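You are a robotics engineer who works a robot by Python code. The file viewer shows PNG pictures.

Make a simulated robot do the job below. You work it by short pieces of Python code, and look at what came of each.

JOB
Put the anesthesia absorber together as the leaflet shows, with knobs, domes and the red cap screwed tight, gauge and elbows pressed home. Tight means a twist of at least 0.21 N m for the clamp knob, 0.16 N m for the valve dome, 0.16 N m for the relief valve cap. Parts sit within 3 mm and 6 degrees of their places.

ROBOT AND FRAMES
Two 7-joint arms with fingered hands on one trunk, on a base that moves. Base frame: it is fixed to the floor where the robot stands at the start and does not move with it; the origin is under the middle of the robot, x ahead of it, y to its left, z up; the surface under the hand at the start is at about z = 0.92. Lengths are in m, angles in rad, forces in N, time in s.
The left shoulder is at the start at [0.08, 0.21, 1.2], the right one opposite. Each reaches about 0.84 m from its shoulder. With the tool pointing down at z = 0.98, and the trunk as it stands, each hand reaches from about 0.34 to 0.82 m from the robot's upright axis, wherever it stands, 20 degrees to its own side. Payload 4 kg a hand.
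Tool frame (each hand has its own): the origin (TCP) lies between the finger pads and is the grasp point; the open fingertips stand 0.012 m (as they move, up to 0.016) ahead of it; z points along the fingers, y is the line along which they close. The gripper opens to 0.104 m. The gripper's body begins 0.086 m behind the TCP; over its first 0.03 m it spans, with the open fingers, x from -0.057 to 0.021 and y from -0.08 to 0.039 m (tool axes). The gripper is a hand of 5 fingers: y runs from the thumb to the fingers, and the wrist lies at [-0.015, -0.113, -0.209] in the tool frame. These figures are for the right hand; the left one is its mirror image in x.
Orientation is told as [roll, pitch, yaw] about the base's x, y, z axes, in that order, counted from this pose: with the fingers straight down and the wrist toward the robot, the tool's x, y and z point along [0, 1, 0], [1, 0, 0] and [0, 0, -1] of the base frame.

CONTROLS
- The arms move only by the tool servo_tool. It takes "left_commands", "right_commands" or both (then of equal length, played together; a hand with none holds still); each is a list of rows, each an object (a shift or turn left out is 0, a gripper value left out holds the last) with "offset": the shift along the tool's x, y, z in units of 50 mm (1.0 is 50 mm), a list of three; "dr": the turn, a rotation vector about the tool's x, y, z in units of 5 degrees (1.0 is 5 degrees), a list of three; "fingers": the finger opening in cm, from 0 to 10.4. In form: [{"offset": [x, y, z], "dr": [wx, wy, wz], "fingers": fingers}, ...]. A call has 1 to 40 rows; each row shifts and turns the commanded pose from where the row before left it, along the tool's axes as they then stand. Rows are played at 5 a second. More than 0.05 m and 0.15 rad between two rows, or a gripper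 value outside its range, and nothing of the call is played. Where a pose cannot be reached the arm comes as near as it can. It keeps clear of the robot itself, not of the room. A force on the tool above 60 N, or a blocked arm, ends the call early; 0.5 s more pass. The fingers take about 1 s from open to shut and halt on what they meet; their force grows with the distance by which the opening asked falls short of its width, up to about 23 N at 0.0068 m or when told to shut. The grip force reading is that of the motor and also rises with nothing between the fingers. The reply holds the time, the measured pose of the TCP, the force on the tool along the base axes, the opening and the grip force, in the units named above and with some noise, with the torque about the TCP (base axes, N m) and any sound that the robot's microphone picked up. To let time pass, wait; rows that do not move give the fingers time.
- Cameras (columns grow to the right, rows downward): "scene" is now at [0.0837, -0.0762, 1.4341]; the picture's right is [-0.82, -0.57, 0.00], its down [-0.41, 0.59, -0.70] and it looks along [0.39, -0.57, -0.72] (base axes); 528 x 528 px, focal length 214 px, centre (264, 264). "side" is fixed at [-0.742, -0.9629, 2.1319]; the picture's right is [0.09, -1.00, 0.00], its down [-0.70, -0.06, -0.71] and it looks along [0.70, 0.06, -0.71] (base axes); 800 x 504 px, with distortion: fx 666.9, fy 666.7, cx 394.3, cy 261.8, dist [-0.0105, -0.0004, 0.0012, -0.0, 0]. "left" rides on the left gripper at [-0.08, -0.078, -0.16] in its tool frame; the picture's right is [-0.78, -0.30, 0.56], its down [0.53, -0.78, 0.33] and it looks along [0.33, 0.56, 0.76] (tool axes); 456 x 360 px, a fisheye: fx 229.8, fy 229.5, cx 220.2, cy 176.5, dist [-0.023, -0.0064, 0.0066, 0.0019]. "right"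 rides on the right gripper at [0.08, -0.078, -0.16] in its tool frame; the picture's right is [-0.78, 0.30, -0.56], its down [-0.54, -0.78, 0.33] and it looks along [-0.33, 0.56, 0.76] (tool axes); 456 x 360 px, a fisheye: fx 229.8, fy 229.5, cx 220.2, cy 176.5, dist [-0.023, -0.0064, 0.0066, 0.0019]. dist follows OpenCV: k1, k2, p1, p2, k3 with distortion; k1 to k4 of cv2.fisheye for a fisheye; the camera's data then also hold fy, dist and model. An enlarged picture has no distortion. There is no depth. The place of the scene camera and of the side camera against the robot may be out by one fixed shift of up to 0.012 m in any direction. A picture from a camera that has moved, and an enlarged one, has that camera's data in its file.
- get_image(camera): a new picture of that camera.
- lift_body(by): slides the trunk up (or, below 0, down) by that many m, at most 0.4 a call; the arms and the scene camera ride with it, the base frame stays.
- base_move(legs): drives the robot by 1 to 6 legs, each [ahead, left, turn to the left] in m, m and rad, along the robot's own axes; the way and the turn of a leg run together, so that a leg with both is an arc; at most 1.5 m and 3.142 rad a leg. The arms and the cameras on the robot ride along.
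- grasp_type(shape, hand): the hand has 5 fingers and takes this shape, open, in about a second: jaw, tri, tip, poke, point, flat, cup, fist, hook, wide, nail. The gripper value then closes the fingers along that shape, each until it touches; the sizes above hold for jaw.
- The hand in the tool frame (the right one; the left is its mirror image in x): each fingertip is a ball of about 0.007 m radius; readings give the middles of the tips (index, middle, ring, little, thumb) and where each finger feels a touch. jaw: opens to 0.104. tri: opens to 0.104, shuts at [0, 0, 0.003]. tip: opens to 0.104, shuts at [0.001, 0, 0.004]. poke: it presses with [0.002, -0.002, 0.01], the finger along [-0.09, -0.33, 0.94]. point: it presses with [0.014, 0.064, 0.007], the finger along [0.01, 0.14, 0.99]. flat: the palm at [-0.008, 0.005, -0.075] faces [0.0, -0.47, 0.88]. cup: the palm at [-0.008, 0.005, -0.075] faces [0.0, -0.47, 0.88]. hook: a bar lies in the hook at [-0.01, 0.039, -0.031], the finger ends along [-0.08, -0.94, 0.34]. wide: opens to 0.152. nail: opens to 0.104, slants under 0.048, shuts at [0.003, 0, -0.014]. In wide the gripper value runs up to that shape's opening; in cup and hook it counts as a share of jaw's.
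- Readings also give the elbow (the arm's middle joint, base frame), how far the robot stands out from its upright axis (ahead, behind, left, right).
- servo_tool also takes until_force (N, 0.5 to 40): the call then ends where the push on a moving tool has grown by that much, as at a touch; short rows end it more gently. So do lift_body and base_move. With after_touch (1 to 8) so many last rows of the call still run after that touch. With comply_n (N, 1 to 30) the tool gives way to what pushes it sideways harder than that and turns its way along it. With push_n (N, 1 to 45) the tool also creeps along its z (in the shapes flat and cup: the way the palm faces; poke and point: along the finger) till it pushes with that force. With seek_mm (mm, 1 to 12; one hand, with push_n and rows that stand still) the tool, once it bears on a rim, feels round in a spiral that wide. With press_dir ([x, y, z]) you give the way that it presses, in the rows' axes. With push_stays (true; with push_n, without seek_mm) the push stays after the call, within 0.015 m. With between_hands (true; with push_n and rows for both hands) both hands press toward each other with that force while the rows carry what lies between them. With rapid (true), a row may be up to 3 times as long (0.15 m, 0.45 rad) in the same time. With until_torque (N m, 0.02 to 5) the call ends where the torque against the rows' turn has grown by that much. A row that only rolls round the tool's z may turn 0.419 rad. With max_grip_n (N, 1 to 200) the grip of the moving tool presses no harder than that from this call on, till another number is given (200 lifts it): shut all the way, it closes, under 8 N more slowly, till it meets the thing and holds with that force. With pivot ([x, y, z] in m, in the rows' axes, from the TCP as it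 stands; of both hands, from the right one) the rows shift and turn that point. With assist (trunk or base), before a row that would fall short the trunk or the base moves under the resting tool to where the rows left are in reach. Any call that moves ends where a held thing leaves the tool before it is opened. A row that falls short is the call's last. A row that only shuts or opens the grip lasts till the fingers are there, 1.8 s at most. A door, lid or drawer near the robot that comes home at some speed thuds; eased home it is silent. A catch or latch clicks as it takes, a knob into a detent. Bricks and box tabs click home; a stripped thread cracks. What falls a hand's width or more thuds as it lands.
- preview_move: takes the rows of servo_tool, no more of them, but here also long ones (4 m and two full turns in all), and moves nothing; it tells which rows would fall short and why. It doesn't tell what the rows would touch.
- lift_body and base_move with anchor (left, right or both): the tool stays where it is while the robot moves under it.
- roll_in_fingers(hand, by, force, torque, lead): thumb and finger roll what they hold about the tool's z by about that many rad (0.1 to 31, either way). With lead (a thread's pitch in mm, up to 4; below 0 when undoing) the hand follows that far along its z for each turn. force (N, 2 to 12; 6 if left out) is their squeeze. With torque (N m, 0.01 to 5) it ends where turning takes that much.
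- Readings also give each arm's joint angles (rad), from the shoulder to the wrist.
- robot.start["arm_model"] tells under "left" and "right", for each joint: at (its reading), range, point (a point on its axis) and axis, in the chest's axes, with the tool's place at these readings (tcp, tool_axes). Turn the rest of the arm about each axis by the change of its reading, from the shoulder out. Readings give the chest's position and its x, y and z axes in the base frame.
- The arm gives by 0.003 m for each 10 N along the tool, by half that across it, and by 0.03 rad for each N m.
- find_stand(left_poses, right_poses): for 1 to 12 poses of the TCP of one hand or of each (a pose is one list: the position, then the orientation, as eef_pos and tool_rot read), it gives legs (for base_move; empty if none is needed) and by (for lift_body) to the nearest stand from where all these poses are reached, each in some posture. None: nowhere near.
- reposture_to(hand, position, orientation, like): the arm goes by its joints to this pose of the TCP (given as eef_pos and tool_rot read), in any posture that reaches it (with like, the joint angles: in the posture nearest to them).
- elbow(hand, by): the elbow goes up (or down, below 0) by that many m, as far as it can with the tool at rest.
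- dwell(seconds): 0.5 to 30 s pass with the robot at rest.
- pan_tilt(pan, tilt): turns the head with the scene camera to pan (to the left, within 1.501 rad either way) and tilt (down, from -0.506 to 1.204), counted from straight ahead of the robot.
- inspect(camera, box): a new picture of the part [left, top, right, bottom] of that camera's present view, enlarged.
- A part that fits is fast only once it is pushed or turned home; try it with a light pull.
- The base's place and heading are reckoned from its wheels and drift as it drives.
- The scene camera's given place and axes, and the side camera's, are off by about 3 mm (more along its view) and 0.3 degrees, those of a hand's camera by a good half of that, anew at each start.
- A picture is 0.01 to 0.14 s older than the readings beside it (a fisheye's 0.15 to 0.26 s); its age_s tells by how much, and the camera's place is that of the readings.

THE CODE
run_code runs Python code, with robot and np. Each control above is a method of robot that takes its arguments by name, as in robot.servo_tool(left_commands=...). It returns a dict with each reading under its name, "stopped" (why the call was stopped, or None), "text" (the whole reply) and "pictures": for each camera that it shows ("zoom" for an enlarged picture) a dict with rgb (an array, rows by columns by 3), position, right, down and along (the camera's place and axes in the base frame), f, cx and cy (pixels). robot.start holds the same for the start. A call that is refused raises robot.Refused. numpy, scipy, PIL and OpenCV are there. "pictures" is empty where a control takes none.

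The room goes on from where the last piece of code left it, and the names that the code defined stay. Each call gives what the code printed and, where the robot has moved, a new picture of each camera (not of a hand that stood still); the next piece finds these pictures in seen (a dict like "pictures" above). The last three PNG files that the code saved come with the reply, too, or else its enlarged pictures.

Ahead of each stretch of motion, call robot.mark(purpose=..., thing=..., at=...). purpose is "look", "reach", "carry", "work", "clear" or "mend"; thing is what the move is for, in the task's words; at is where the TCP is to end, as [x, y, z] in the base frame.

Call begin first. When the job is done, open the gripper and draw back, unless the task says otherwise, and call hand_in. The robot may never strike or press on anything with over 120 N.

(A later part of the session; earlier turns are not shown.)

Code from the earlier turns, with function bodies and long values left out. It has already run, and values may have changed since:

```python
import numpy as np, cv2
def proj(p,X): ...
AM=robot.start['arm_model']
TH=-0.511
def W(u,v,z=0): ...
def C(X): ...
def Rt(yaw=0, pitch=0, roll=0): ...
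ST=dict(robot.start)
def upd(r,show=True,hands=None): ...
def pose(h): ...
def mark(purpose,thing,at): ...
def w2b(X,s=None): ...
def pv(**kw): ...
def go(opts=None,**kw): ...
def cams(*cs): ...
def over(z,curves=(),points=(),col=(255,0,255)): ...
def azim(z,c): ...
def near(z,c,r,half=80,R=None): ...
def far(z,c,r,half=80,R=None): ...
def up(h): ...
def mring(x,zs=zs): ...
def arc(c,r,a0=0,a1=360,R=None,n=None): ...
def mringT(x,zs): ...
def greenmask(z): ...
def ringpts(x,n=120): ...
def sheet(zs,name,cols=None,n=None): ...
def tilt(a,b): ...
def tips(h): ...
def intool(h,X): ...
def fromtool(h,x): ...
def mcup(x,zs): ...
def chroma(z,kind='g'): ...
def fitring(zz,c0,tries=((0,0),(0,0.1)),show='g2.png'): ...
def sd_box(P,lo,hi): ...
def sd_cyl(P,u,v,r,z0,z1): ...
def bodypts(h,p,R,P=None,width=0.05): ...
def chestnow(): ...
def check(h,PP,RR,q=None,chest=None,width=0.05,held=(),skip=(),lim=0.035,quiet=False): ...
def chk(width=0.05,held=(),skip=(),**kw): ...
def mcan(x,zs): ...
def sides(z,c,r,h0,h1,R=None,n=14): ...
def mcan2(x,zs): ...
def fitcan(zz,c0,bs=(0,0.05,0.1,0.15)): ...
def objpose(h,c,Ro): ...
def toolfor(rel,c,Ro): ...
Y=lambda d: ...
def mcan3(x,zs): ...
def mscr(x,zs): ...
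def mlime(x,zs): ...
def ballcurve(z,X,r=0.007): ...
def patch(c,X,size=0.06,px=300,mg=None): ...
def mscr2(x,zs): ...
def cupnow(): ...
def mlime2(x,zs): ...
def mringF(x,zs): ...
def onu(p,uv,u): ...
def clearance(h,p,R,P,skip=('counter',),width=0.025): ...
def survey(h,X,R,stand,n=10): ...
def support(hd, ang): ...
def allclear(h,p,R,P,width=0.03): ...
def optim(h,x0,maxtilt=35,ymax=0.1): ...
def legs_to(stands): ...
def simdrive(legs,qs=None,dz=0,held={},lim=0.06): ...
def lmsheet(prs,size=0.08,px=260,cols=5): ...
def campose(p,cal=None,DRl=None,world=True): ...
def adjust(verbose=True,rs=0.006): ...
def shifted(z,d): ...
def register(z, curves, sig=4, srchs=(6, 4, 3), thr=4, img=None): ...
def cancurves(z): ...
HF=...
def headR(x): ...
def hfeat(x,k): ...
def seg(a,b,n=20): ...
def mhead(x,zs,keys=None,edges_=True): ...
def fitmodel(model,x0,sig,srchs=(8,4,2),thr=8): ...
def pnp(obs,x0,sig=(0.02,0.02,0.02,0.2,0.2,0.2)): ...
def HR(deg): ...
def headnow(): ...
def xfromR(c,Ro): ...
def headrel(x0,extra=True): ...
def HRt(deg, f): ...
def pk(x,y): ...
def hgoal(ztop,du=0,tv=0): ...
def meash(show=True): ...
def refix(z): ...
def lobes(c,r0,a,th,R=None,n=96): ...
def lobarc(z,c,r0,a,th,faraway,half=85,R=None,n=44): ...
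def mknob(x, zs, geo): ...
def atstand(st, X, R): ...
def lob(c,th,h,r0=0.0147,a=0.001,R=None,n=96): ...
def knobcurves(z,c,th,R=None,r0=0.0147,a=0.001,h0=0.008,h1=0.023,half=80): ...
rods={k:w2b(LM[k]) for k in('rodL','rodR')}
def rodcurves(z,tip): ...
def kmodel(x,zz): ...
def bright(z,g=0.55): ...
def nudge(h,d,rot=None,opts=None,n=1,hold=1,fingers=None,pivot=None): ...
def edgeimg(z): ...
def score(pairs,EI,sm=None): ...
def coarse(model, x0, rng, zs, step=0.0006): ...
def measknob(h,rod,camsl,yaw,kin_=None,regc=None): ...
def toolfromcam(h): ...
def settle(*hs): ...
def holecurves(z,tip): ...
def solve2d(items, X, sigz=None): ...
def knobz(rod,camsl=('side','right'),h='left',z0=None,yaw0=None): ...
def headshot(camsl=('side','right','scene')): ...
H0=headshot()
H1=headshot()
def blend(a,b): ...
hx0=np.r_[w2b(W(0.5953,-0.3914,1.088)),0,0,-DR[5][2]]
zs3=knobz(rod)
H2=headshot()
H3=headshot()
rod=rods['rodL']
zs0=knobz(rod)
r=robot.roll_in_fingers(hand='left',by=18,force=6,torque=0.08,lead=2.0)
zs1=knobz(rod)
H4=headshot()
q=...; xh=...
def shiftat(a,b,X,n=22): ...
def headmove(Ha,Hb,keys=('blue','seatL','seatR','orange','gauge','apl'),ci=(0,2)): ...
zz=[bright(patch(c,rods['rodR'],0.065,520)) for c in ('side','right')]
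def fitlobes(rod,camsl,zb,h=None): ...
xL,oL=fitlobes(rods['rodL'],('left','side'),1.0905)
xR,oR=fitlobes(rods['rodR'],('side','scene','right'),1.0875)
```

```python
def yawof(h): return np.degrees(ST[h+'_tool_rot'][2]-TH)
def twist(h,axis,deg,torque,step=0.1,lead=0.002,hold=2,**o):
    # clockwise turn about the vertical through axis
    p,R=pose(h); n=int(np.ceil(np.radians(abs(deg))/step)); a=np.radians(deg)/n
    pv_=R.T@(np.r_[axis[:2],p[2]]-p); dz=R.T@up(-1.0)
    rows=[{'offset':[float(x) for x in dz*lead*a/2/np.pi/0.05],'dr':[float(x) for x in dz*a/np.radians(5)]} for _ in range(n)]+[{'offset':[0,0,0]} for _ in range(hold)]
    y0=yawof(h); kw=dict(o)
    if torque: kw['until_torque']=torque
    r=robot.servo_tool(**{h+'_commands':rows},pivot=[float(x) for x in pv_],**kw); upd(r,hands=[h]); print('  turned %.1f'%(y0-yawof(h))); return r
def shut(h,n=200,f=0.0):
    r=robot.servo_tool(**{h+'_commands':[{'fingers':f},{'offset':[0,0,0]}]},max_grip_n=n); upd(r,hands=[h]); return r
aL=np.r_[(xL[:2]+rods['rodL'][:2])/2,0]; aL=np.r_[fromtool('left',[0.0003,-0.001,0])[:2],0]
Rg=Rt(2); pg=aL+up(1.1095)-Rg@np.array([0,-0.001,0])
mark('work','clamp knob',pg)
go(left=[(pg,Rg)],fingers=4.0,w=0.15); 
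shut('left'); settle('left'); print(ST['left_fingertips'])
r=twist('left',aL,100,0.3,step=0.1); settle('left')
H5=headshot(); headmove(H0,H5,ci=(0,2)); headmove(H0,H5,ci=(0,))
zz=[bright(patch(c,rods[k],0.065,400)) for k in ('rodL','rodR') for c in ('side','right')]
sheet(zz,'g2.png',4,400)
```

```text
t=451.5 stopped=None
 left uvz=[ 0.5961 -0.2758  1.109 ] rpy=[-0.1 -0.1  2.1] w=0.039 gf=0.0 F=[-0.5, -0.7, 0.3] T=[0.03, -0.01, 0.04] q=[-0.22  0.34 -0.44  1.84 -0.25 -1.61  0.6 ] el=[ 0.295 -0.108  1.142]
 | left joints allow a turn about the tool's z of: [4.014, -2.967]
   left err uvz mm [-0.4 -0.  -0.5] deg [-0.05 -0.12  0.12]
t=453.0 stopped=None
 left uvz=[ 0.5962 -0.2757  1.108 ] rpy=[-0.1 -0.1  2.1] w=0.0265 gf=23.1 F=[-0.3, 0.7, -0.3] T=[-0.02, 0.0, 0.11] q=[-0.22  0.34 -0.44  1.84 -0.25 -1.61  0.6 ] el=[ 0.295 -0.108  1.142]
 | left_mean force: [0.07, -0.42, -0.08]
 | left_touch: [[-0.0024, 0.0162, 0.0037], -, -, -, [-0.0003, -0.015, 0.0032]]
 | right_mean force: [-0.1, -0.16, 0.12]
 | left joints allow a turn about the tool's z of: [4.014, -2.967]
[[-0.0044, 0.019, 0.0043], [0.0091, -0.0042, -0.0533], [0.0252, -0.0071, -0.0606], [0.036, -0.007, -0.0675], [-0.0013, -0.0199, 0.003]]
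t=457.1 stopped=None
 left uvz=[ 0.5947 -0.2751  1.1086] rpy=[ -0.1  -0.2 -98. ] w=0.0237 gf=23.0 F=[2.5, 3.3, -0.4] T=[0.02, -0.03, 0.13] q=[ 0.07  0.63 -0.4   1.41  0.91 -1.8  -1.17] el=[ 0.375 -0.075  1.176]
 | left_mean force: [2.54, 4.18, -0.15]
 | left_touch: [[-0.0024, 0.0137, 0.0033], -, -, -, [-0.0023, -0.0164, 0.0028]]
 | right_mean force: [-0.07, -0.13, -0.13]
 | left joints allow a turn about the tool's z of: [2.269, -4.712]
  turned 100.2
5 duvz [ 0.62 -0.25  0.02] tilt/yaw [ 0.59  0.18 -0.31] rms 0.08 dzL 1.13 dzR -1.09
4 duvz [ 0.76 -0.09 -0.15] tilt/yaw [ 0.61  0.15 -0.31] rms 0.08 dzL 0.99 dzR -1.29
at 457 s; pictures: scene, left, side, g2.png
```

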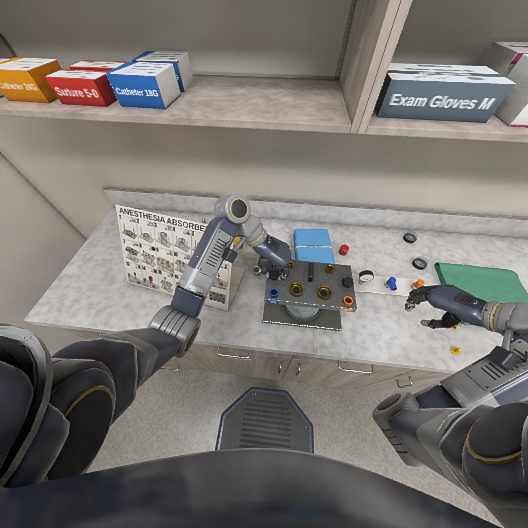

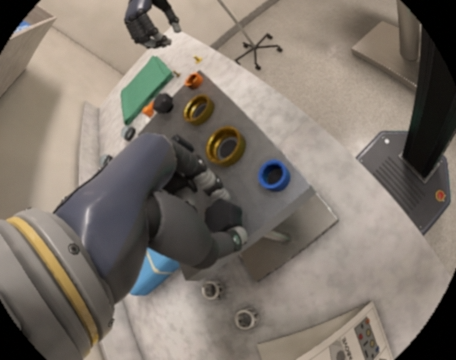

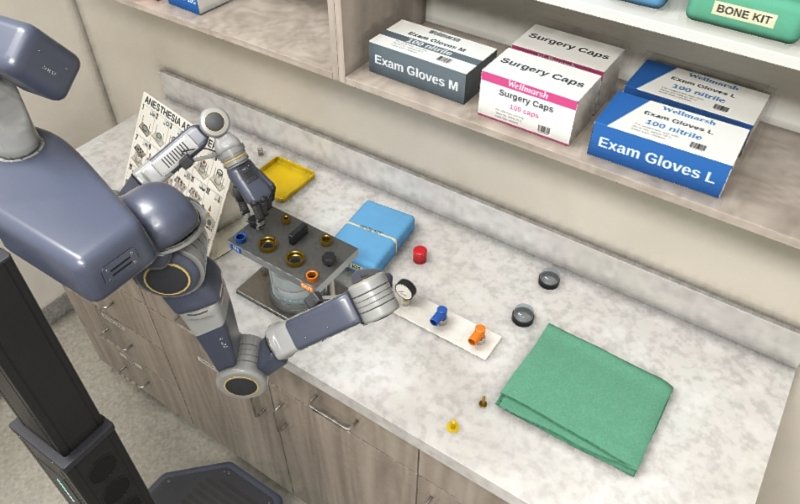

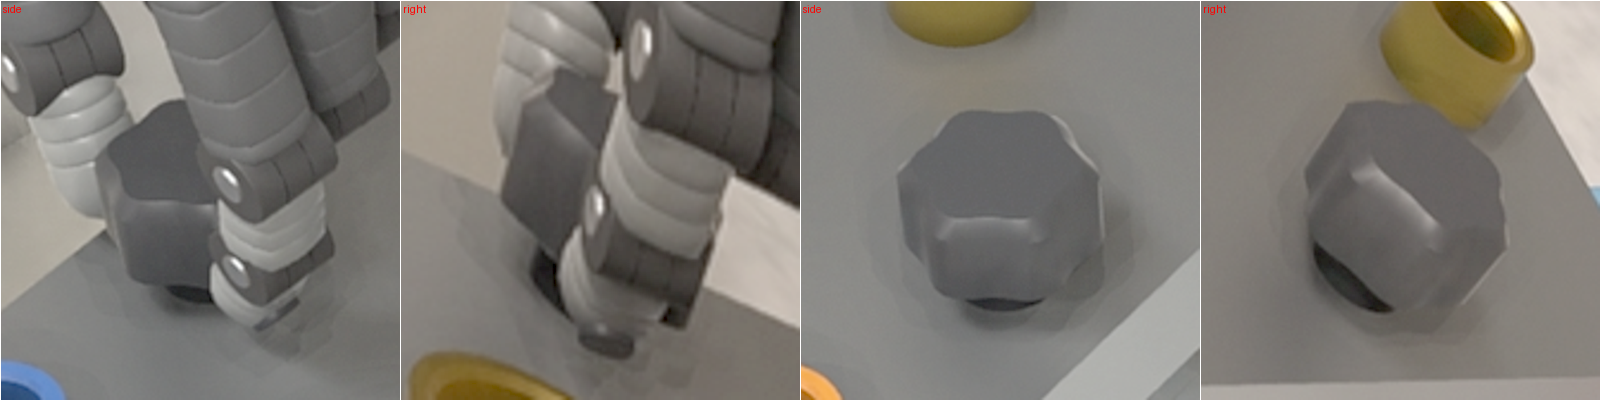

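```python
xL,oL=fitlobes(rods['rodL'],('left','scene'),1.091)
print(intool('left',xL[:3]),C(pose('left')[0]))
sheet(oL,'g2.png',2,480)
```

```text
knob [ 0.5956 -0.2746  1.0913] groove yaw -30.2 [(118, -30), (116, -31), (111, -27), (105, -24), (100, -37)]
[ 0.0012 -0.0006  0.0171] [ 0.5944 -0.275   1.1084]
at 457 s; pictures: g2.png
```

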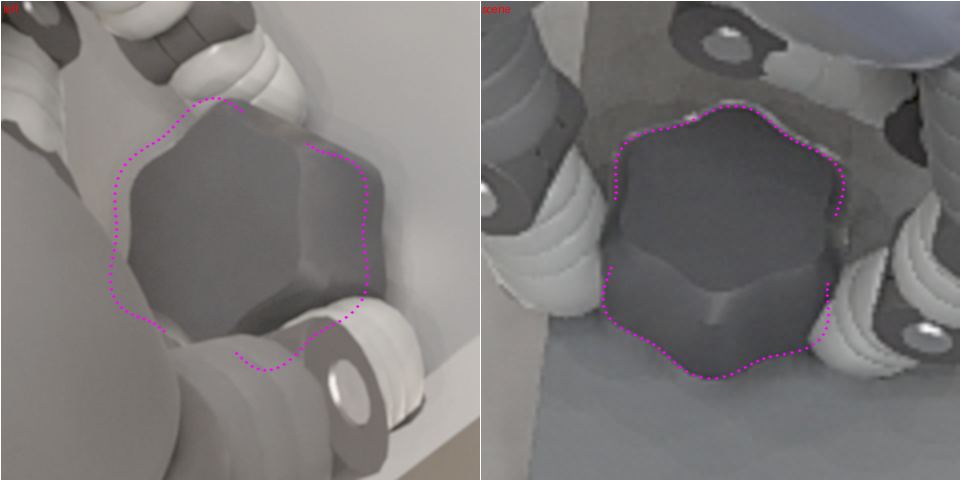

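```python
print(C(aL)); aL=W(0.596,-0.2752,0)
def stroke(h,ax,z,y0,deg,torque,off=(0,-0.001,0),open_=4.0,step=0.1):
    r=robot.servo_tool(**{h+'_commands':[{'fingers':open_}]}); upd(r,show=False)
    Rg=Rt(y0); pg=np.r_[ax[:2],z]-Rg@np.array(off)
    go(**{h:[(pg,Rg)]},w=0.15)
    shut(h); 
    r=twist(h,ax,deg,torque,step=step); settle(h); return r
r=stroke('left',aL,1.1085,28,126,0.3)
H6=headshot(); headmove(H0,H6,ci=(0,2)); headmove(H0,H6,ci=(0,))
xL,oL=fitlobes(rods['rodL'],('left','scene'),1.091)
zz=[bright(patch(c,rods['rodR'],0.065,480)) for c in ('side',)]
sheet(oL+zz,'g2.png',3,480)
```

```text
[ 0.5955 -0.2758  0.    ]
t=462.9 stopped=None
 left uvz=[ 0.5947 -0.2743  1.1101] rpy=[-0.1 -0.3 27.9] w=0.0404 gf=0.0 F=[-0.1, 0.0, 0.1] T=[0.0, 0.01, 0.0] q=[-0.38  0.44 -0.41  1.7  -0.46 -1.84  1.04] el=[ 0.319 -0.13   1.15 ]
 | left joints allow a turn about the tool's z of: [4.363, -0.349]
   left err uvz mm [-2.2  0.4  1.6] deg [ 0.08 -0.28 -0.1 ]
t=465.0 stopped=None
 left uvz=[ 0.5944 -0.2742  1.1098] rpy=[ 0.  -0.3 27.8] w=0.0271 gf=18.3 F=[2.0, -2.7, 0.0] T=[-0.03, -0.02, -0.07] q=[-0.38  0.44 -0.41  1.71 -0.46 -1.84  1.04] el=[ 0.319 -0.13   1.15 ]
 | left_mean force: [0.61, -0.69, -0.01]
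 | left_touch: [[0.0006, 0.0166, 0.0034], -, -, -, [0.0012, -0.015, 0.0016]]
 | right_mean force: [0.06, 0.18, 0.4]
 | left joints allow a turn about the tool's z of: [4.363, -0.349]
t=472.1 stopped=None
 left uvz=[ 0.5985 -0.2738  1.1088] rpy=[ -0.2  -0.3 -97.9] w=0.025 gf=23.0 F=[-4.8, 4.4, 0.3] T=[0.03, 0.01, 0.18] q=[ 0.07  0.64 -0.4   1.39  0.92 -1.8  -1.18] el=[ 0.377 -0.073  1.179]
 | left_mean force: [-5.62, 5.11, -0.34]
 | left_touch: [[-0.0032, 0.016, 0.0036], -, -, -, [-0.0049, -0.0154, 0.0032]]
 | right_mean force: [0.27, -0.4, 0.09]
 | left joints allow a turn about the tool's z of: [2.094, -4.712]
  turned 125.6
6 duvz [ 0.58 -0.27 -0.23] tilt/yaw [ 0.5   0.28 -0.35] rms 0.05 dzL 0.72 dzR -1.17
4 duvz [ 0.6  -0.25 -0.25] tilt/yaw [ 0.5   0.29 -0.35] rms 0.06 dzL 0.69 dzR -1.19
knob [ 0.596  -0.2743  1.0907] groove yaw -16.0 [(127, -16), (124, -20), (124, -21), (119, -33), (117, -26)]
at 472 s; pictures: scene, side, g2.png
```

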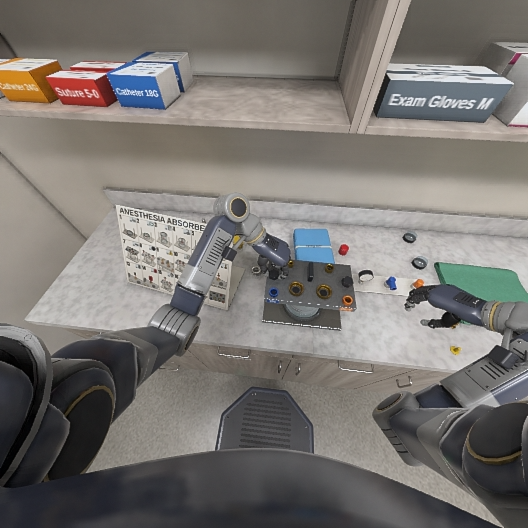

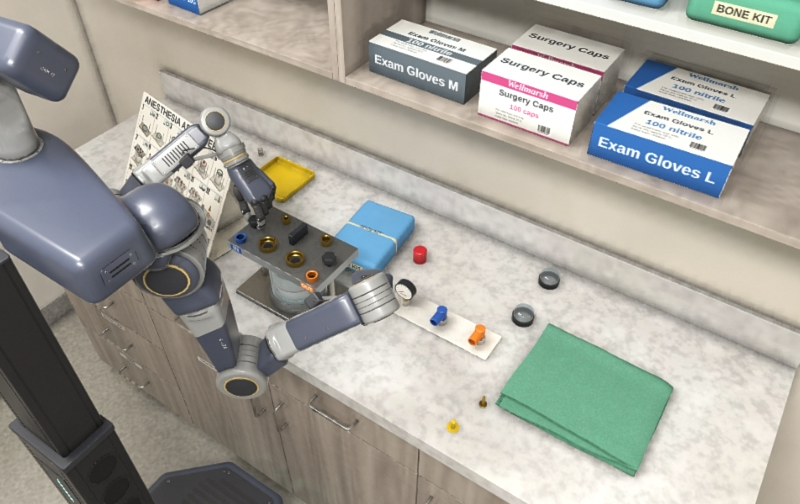

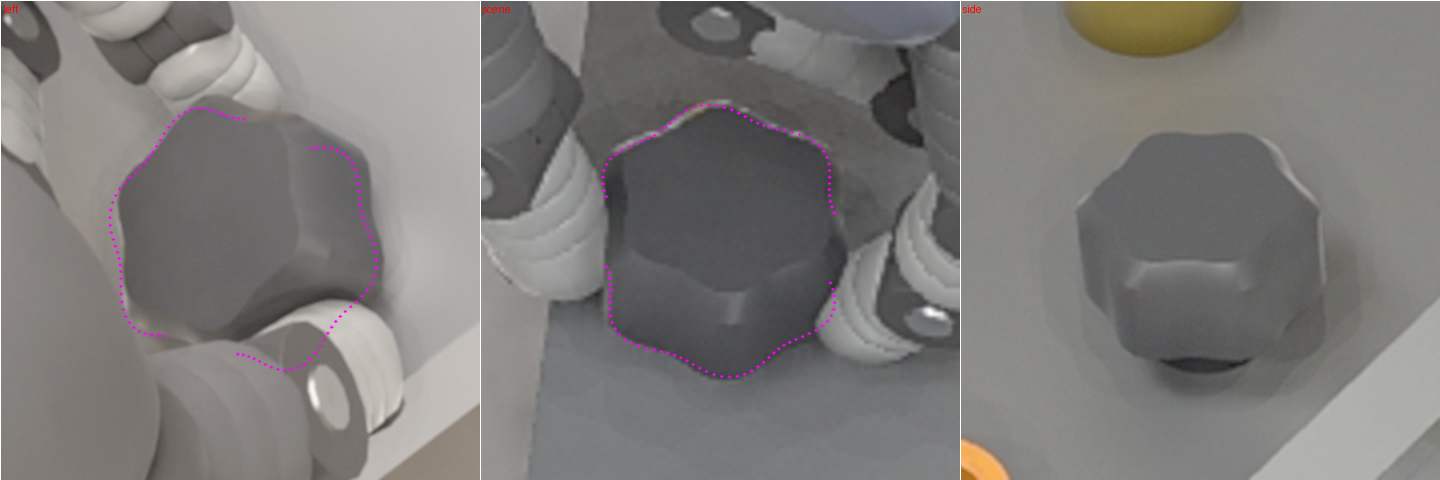

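```python
def twist(h,deg,torque,step=0.1,lead=0.002,hold=2,piv=(0,-0.001,0),**o):
    p,R=pose(h); n=int(np.ceil(np.radians(abs(deg))/step)); a=np.radians(deg)/n
    dz=R.T@up(-1.0)
    rows=[{'offset':[float(x) for x in dz*lead*a/2/np.pi/0.05],'dr':[float(x) for x in dz*a/np.radians(5)]} for _ in range(n)]+[{'offset':[0,0,0]} for _ in range(hold)]
    y0=yawof(h); kw=dict(o)
    if torque: kw['until_torque']=torque
    r=robot.servo_tool(**{h+'_commands':rows},pivot=[float(x) for x in piv],**kw); upd(r,hands=[h]); print('  turned %.1f'%(y0-yawof(h))); return r
def stroke(h,ax,z,y0,deg,torque,off=(0,-0.001,0),open_=4.0,step=0.1):
    r=robot.servo_tool(**{h+'_commands':[{'fingers':open_}]}); upd(r,show=False); settle(h)
    Rg=Rt(y0); pg=np.r_[ax[:2],z]-Rg@np.array(off)
    go(**{h:[(pg,Rg)]},w=0.15)
    shut(h); 
    r=twist(h,deg,torque,step=step,piv=off); settle(h); return r
r=stroke('left',aL,1.1080,38,130,0.3)
H7=headshot(); headmove(H0,H7,ci=(0,2)); headmove(H0,H7,ci=(0,))
xL,oL=fitlobes(rods['rodL'],('left','scene'),1.090)
zz=[bright(patch(c,rods['rodR'],0.065,480)) for c in ('side',)]
sheet(oL+zz,'g2.png',3,480)
```

```text
t=478.6 stopped=None
 left uvz=[ 0.5965 -0.2749  1.1072] rpy=[-0.2  0.1 37.9] w=0.0396 gf=0.1 F=[-0.1, -0.1, -1.0] T=[0.02, 0.0, 0.0] q=[-0.43  0.48 -0.39  1.63 -0.49 -1.92  1.21] el=[ 0.331 -0.141  1.157]
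 | left joints allow a turn about the tool's z of: [4.538, -0.175]
   left err uvz mm [-0.3 -0.3 -0.8] deg [-0.22 -0.1  -0.07]
t=479.9 stopped=None
 left uvz=[ 0.5981 -0.2768  1.1063] rpy=[-0.3  0.  37.8] w=0.0249 gf=22.7 F=[2.5, -2.8, -0.6] T=[0.03, -0.02, -0.03] q=[-0.43  0.48 -0.39  1.63 -0.49 -1.92  1.2 ] el=[ 0.331 -0.141  1.157]
 | left_mean force: [0.81, -0.32, -0.08]
 | left_touch: [[0.0011, 0.0155, 0.0035], -, -, -, [0.0013, -0.0163, 0.0017]]
 | right_mean force: [-0.14, -0.14, 0.05]
 | left joints allow a turn about the tool's z of: [4.538, -0.175]
t=485.7 stopped=stopped in row 17 (left hand): the torque grew by the amount asked; the commanded pose is now the measured one
 left uvz=[ 0.5935 -0.2793  1.1081] rpy=[ -0.3   0.  -50.7] w=0.0225 gf=23.8 F=[-4.5, 2.3, 1.0] T=[0.0, -0.02, 0.32] q=[-0.    0.38 -0.34  1.77  0.45 -1.54 -0.44] el=[ 0.307 -0.089  1.144]
 | left_touch: [[-0.0009, 0.0137, 0.0037], -, -, -, [0.003, -0.0163, 0.0024]]
 | left joints allow a turn about the tool's z of: [2.967, -3.84]
  turned 88.5
6 duvz [ 0.64 -0.28 -0.39] tilt/yaw [ 0.4   0.31 -0.36] rms 0.04 dzL 0.37 dzR -1.16
4 duvz [ 0.57 -0.37 -0.31] tilt/yaw [ 0.4   0.33 -0.37] rms 0.05 dzL 0.44 dzR -1.05
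knob [ 0.597  -0.2752  1.0886] groove yaw -45.0 [(101, -45), (99, -40), (99, -39), (93, -47), (90, -35)]
at 486 s; pictures: scene, left, side, g2.png
```

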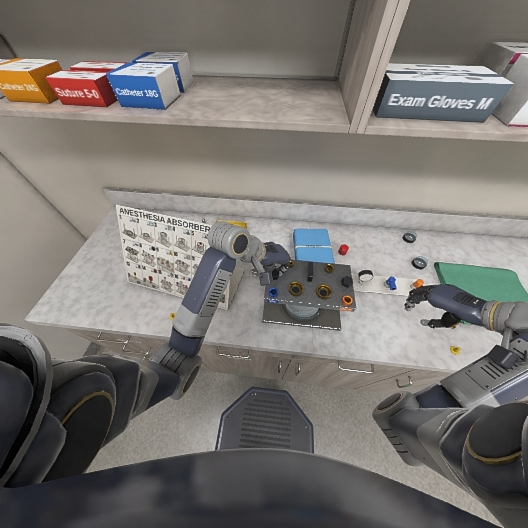

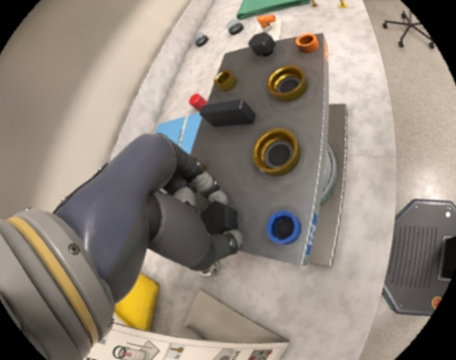

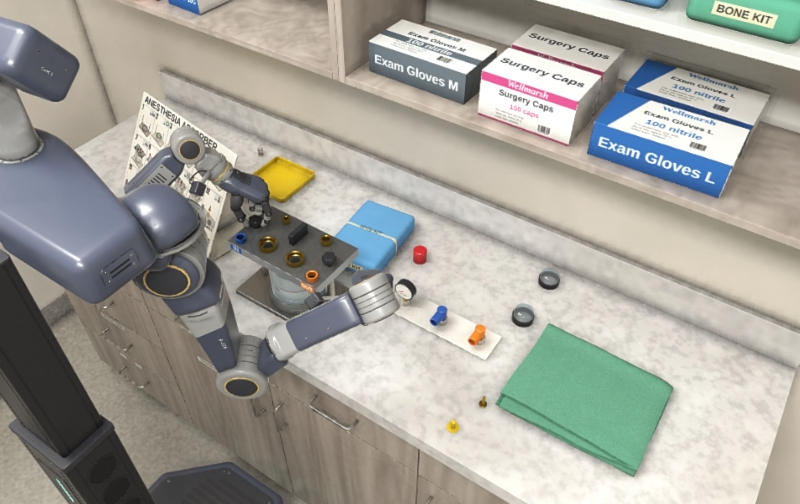

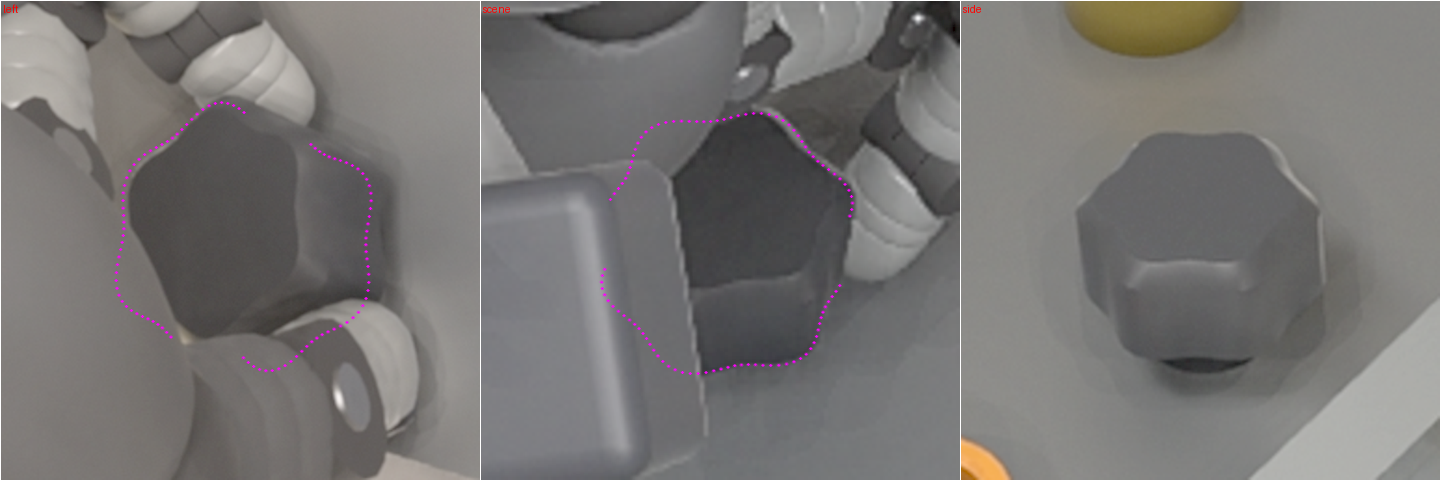

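```python
settle()
aR=np.r_[(xR[:2]+rods['rodR'][:2])/2,0]; print(C(aR))
Rg=Rt(34); pg=aR+up(1.1065)-Rg@np.array([0,-0.001,0])
wp=[(pg+W(-0.025,-0.06,0.03),Rt(36,-5)),(pg+up(0.028),Rt(34,-2)),(pg,Rg)]
chk(right=wp,width=0.042,skip=('rodR',)); pv(right=wp,v=0.03,rad=0.02);
print(AM['right']['range'])
```

```text
[ 0.6029 -0.4902  0.    ]
right rows 8 ikerr 0.0000 q_end [ 0.41  0.26 -0.24  1.9   0.47 -1.63 -0.56] elbow [ 0.281 -0.544  1.136] q6min -2.01 {('head', 'finger'): (-0.006, 8), ('head', 'thumb'): (-0.006, 8), ('head', 'knuckle'): (0.023, 8)}
10 rows: every row is in reach
right fingertips at the last pose, as now bent (base frame): [[0.309, -0.714, 1.102], [0.31, -0.731, 1.102], [0.311, -0.748, 1.106], [0.316, -0.763, 1.118], [0.264, -0.724, 1.103]]
[[-1.8675, 1.8675], [-1.15192, 2.16421], [-2.56563, 2.56563], [0.03491, 2.56563], [-2.86234, 2.86234], [-2.00713, 2.00713], [-3.00197, 3.00197]]
at 486 s; pictures: scene, side
```

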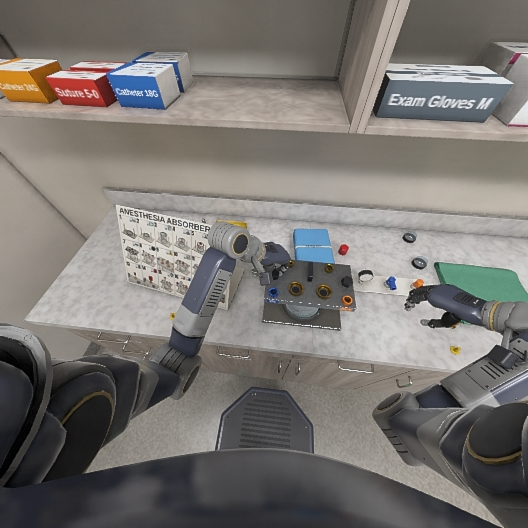

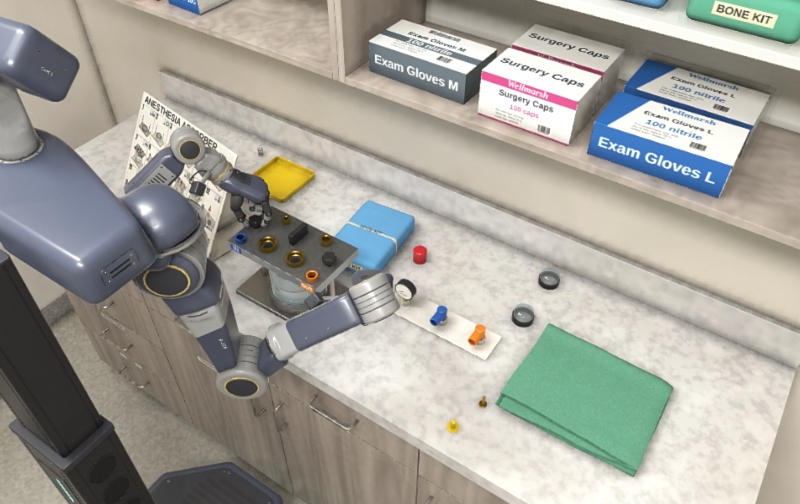

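```python
mark('reach','clamp knob',pg)
upd(robot.grasp_type(shape='tip',hand='right'),hands=['right'])
go(right=wp,v=0.03,rad=0.02,fingers=4.2,hold=1); settle('right')
xR2,oR=fitlobes(rods['rodR'],('right','side'),1.088)
print(intool('right',xR2[:3]),ST['right_fingertips'])
sheet(oR,'g2.png',2,480)
```

```text
t=486.6 stopped=None
 right uvz=[ 0.5165 -0.6545  1.1247] rpy=[ 0.1 -7.9 40.6] w=0.0987 gf=0.1 F=[-0.2, 0.1, -0.5] T=[-0.02, -0.02, 0.04] q=[ 0.84  0.28  0.1   1.87  0.86 -2.01 -1.17] el=[ 0.271 -0.565  1.135]
 | left_touch: [[0.0009, 0.0129, 0.0035], -, -, -, [0.004, -0.0177, 0.0022]]
t=489.3 stopped=None
 right uvz=[ 0.6047 -0.4882  1.1083] rpy=[-0.2 -0.2 33.8] w=0.0416 gf=0.0 F=[0.4, -0.2, 0.4] T=[-0.01, -0.02, 0.0] q=[ 0.37  0.25 -0.21  1.92  0.45 -1.62 -0.56] el=[ 0.279 -0.543  1.135]
 | left_touch: [[0.0, 0.0125, 0.0042], -, -, -, [0.003, -0.0165, 0.0021]]
 | right joints allow a turn about the tool's z of: [1.745, -3.142]
   right err uvz mm [1.  1.4 1.8] deg [-0.06 -0.32 -0.2 ]
knob [ 0.6026 -0.4905  1.0892] groove yaw -17.3 [(113, -17), (107, -24), (106, -15), (105, -34), (103, -29)]
[ 0.0004 -0.0033  0.0191] [[-0.0001, 0.0277, 0.0044], [-0.0088, -0.0034, -0.0477], [-0.0247, -0.0065, -0.0549], [-0.0354, -0.0079, -0.0626], [0.0007, -0.0281, 0.0029]]
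at 489 s; pictures: scene, right, side, g2.png
```

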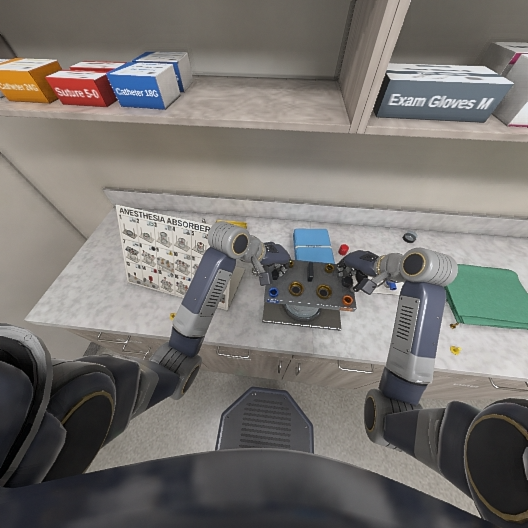

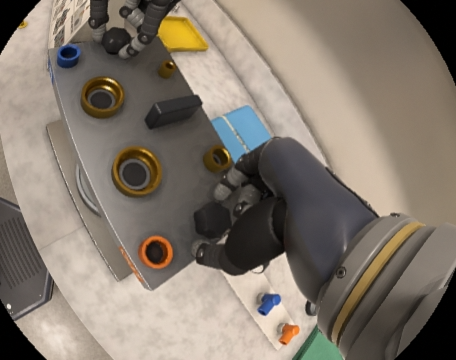

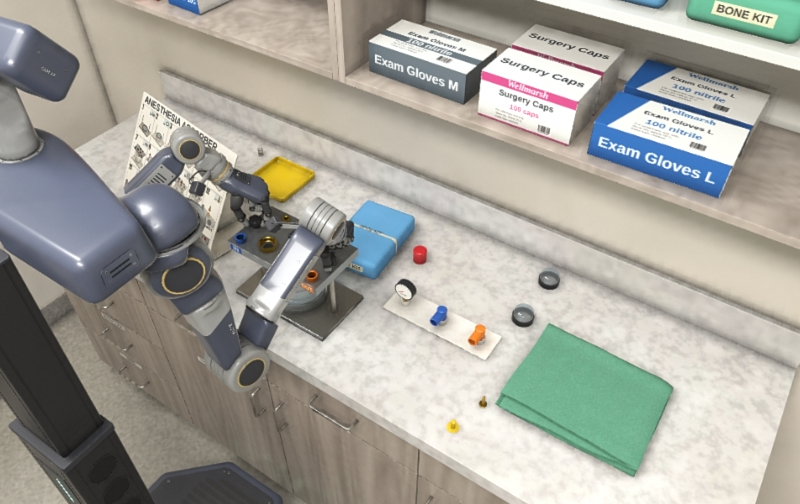

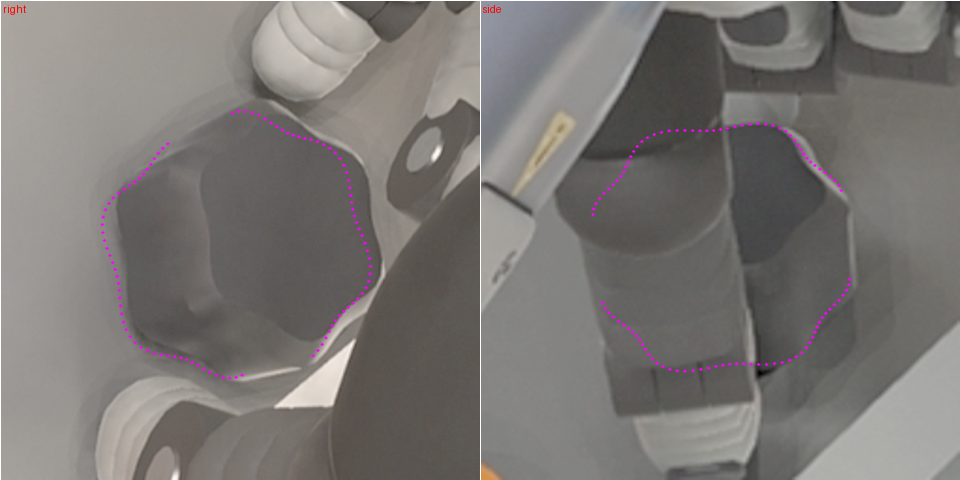

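```python
mark('work','clamp knob',pg)
r=robot.servo_tool(right_commands=[{'offset':[-0.01,-0.04,0.02]},{'fingers':0.0},{'offset':[0,0,0]}],max_grip_n=200); upd(r); print(ST['right_fingertips'])
r=twist('right',80,0.3,step=0.06); upd(r,hands=['left']); settle()
H8=headshot(); headmove(H0,H8,ci=(2,),keys=('blue','seatL','seatR','orange','gauge','apl'))
cams('right','scene','left')
sheet([bright(patch(c,rods['rodR'],0.06,480)) for c in ('right','scene','left')],'g2.png',3,480)
```

```text
t=490.7 stopped=None
 left uvz=[ 0.5941 -0.2775  1.1083] rpy=[ -0.4   0.1 -50.7] w=0.023 gf=22.8 F=[-3.1, 2.6, 0.4] T=[-0.03, -0.01, 0.17] q=[-0.    0.38 -0.34  1.77  0.46 -1.55 -0.44] el=[ 0.307 -0.089  1.144]
 right uvz=[ 0.6044 -0.4923  1.1062] rpy=[-0.2 -0.2 33.7] w=0.0273 gf=23.2 F=[0.4, -2.4, 0.4] T=[0.0, -0.04, -0.08] q=[ 0.38  0.24 -0.2   1.92  0.45 -1.62 -0.57] el=[ 0.279 -0.541  1.133]
 | left_mean force: [-3.49, 2.22, 0.77]
 | left_touch: [[-0.0037, 0.0132, 0.0041], -, -, -, [0.0016, -0.0165, 0.0031]]
 | right_mean force: [0.3, -1.51, -0.02]
 | right_touch: [[0.0022, 0.0159, 0.0034], -, -, -, [0.0012, -0.0161, 0.0027]]
 | right joints allow a turn about the tool's z of: [1.745, -3.142]
[[0.0017, 0.0186, 0.0037], [-0.0086, -0.0038, -0.0513], [-0.0253, -0.0075, -0.0584], [-0.0354, -0.008, -0.0651], [-0.0003, -0.0207, 0.003]]
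t=493.4 stopped=stopped in row 8 (right hand): the torque grew by the amount asked; the commanded pose is now the measured one
 right uvz=[ 0.6042 -0.4894  1.1053] rpy=[ 0.  -0.2 10.5] w=0.0237 gf=23.0 F=[-1.0, -1.2, 0.9] T=[0.0, -0.06, 0.31] q=[ 0.28  0.16 -0.24  2.01  0.14 -1.52 -0.13] el=[ 0.255 -0.531  1.13 ]
 | left_touch: [[-0.0035, 0.0129, 0.0039], -, -, -, [-0.0006, -0.0155, 0.002]]
 | right_touch: [[0.001, 0.0153, 0.0041], -, -, -, [-0.0036, -0.0166, 0.0024]]
 | right joints allow a turn about the tool's z of: [3.665, -3.665]
  turned 23.1
t=493.4 stopped=stopped in row 8 (right hand): the torque grew by the amount asked; the commanded pose is now the measured one
 left uvz=[ 0.5955 -0.276   1.1072] rpy=[ -0.3   0.2 -50.9] w=0.0227 gf=23.3 F=[-0.1, 1.6, 0.8] T=[-0.04, -0.01, 0.01] q=[-0.    0.38 -0.34  1.77  0.46 -1.54 -0.45] el=[ 0.308 -0.089  1.142]
 | left_touch: [[-0.0035, 0.0129, 0.0039], -, -, -, [-0.0006, -0.0155, 0.002]]
 | right_touch: [[0.001, 0.0153, 0.0041], -, -, -, [-0.0036, -0.0166, 0.0024]]
 | right joints allow a turn about the tool's z of: [3.665, -3.665]
1 duvz [-0.03  0.1  -0.05] tilt/yaw [ 0.08 -0.05 -0.15] rms 0.0 dzL 0.09 dzR -0.20
at 493 s; pictures: scene, right, side, g2.png
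```

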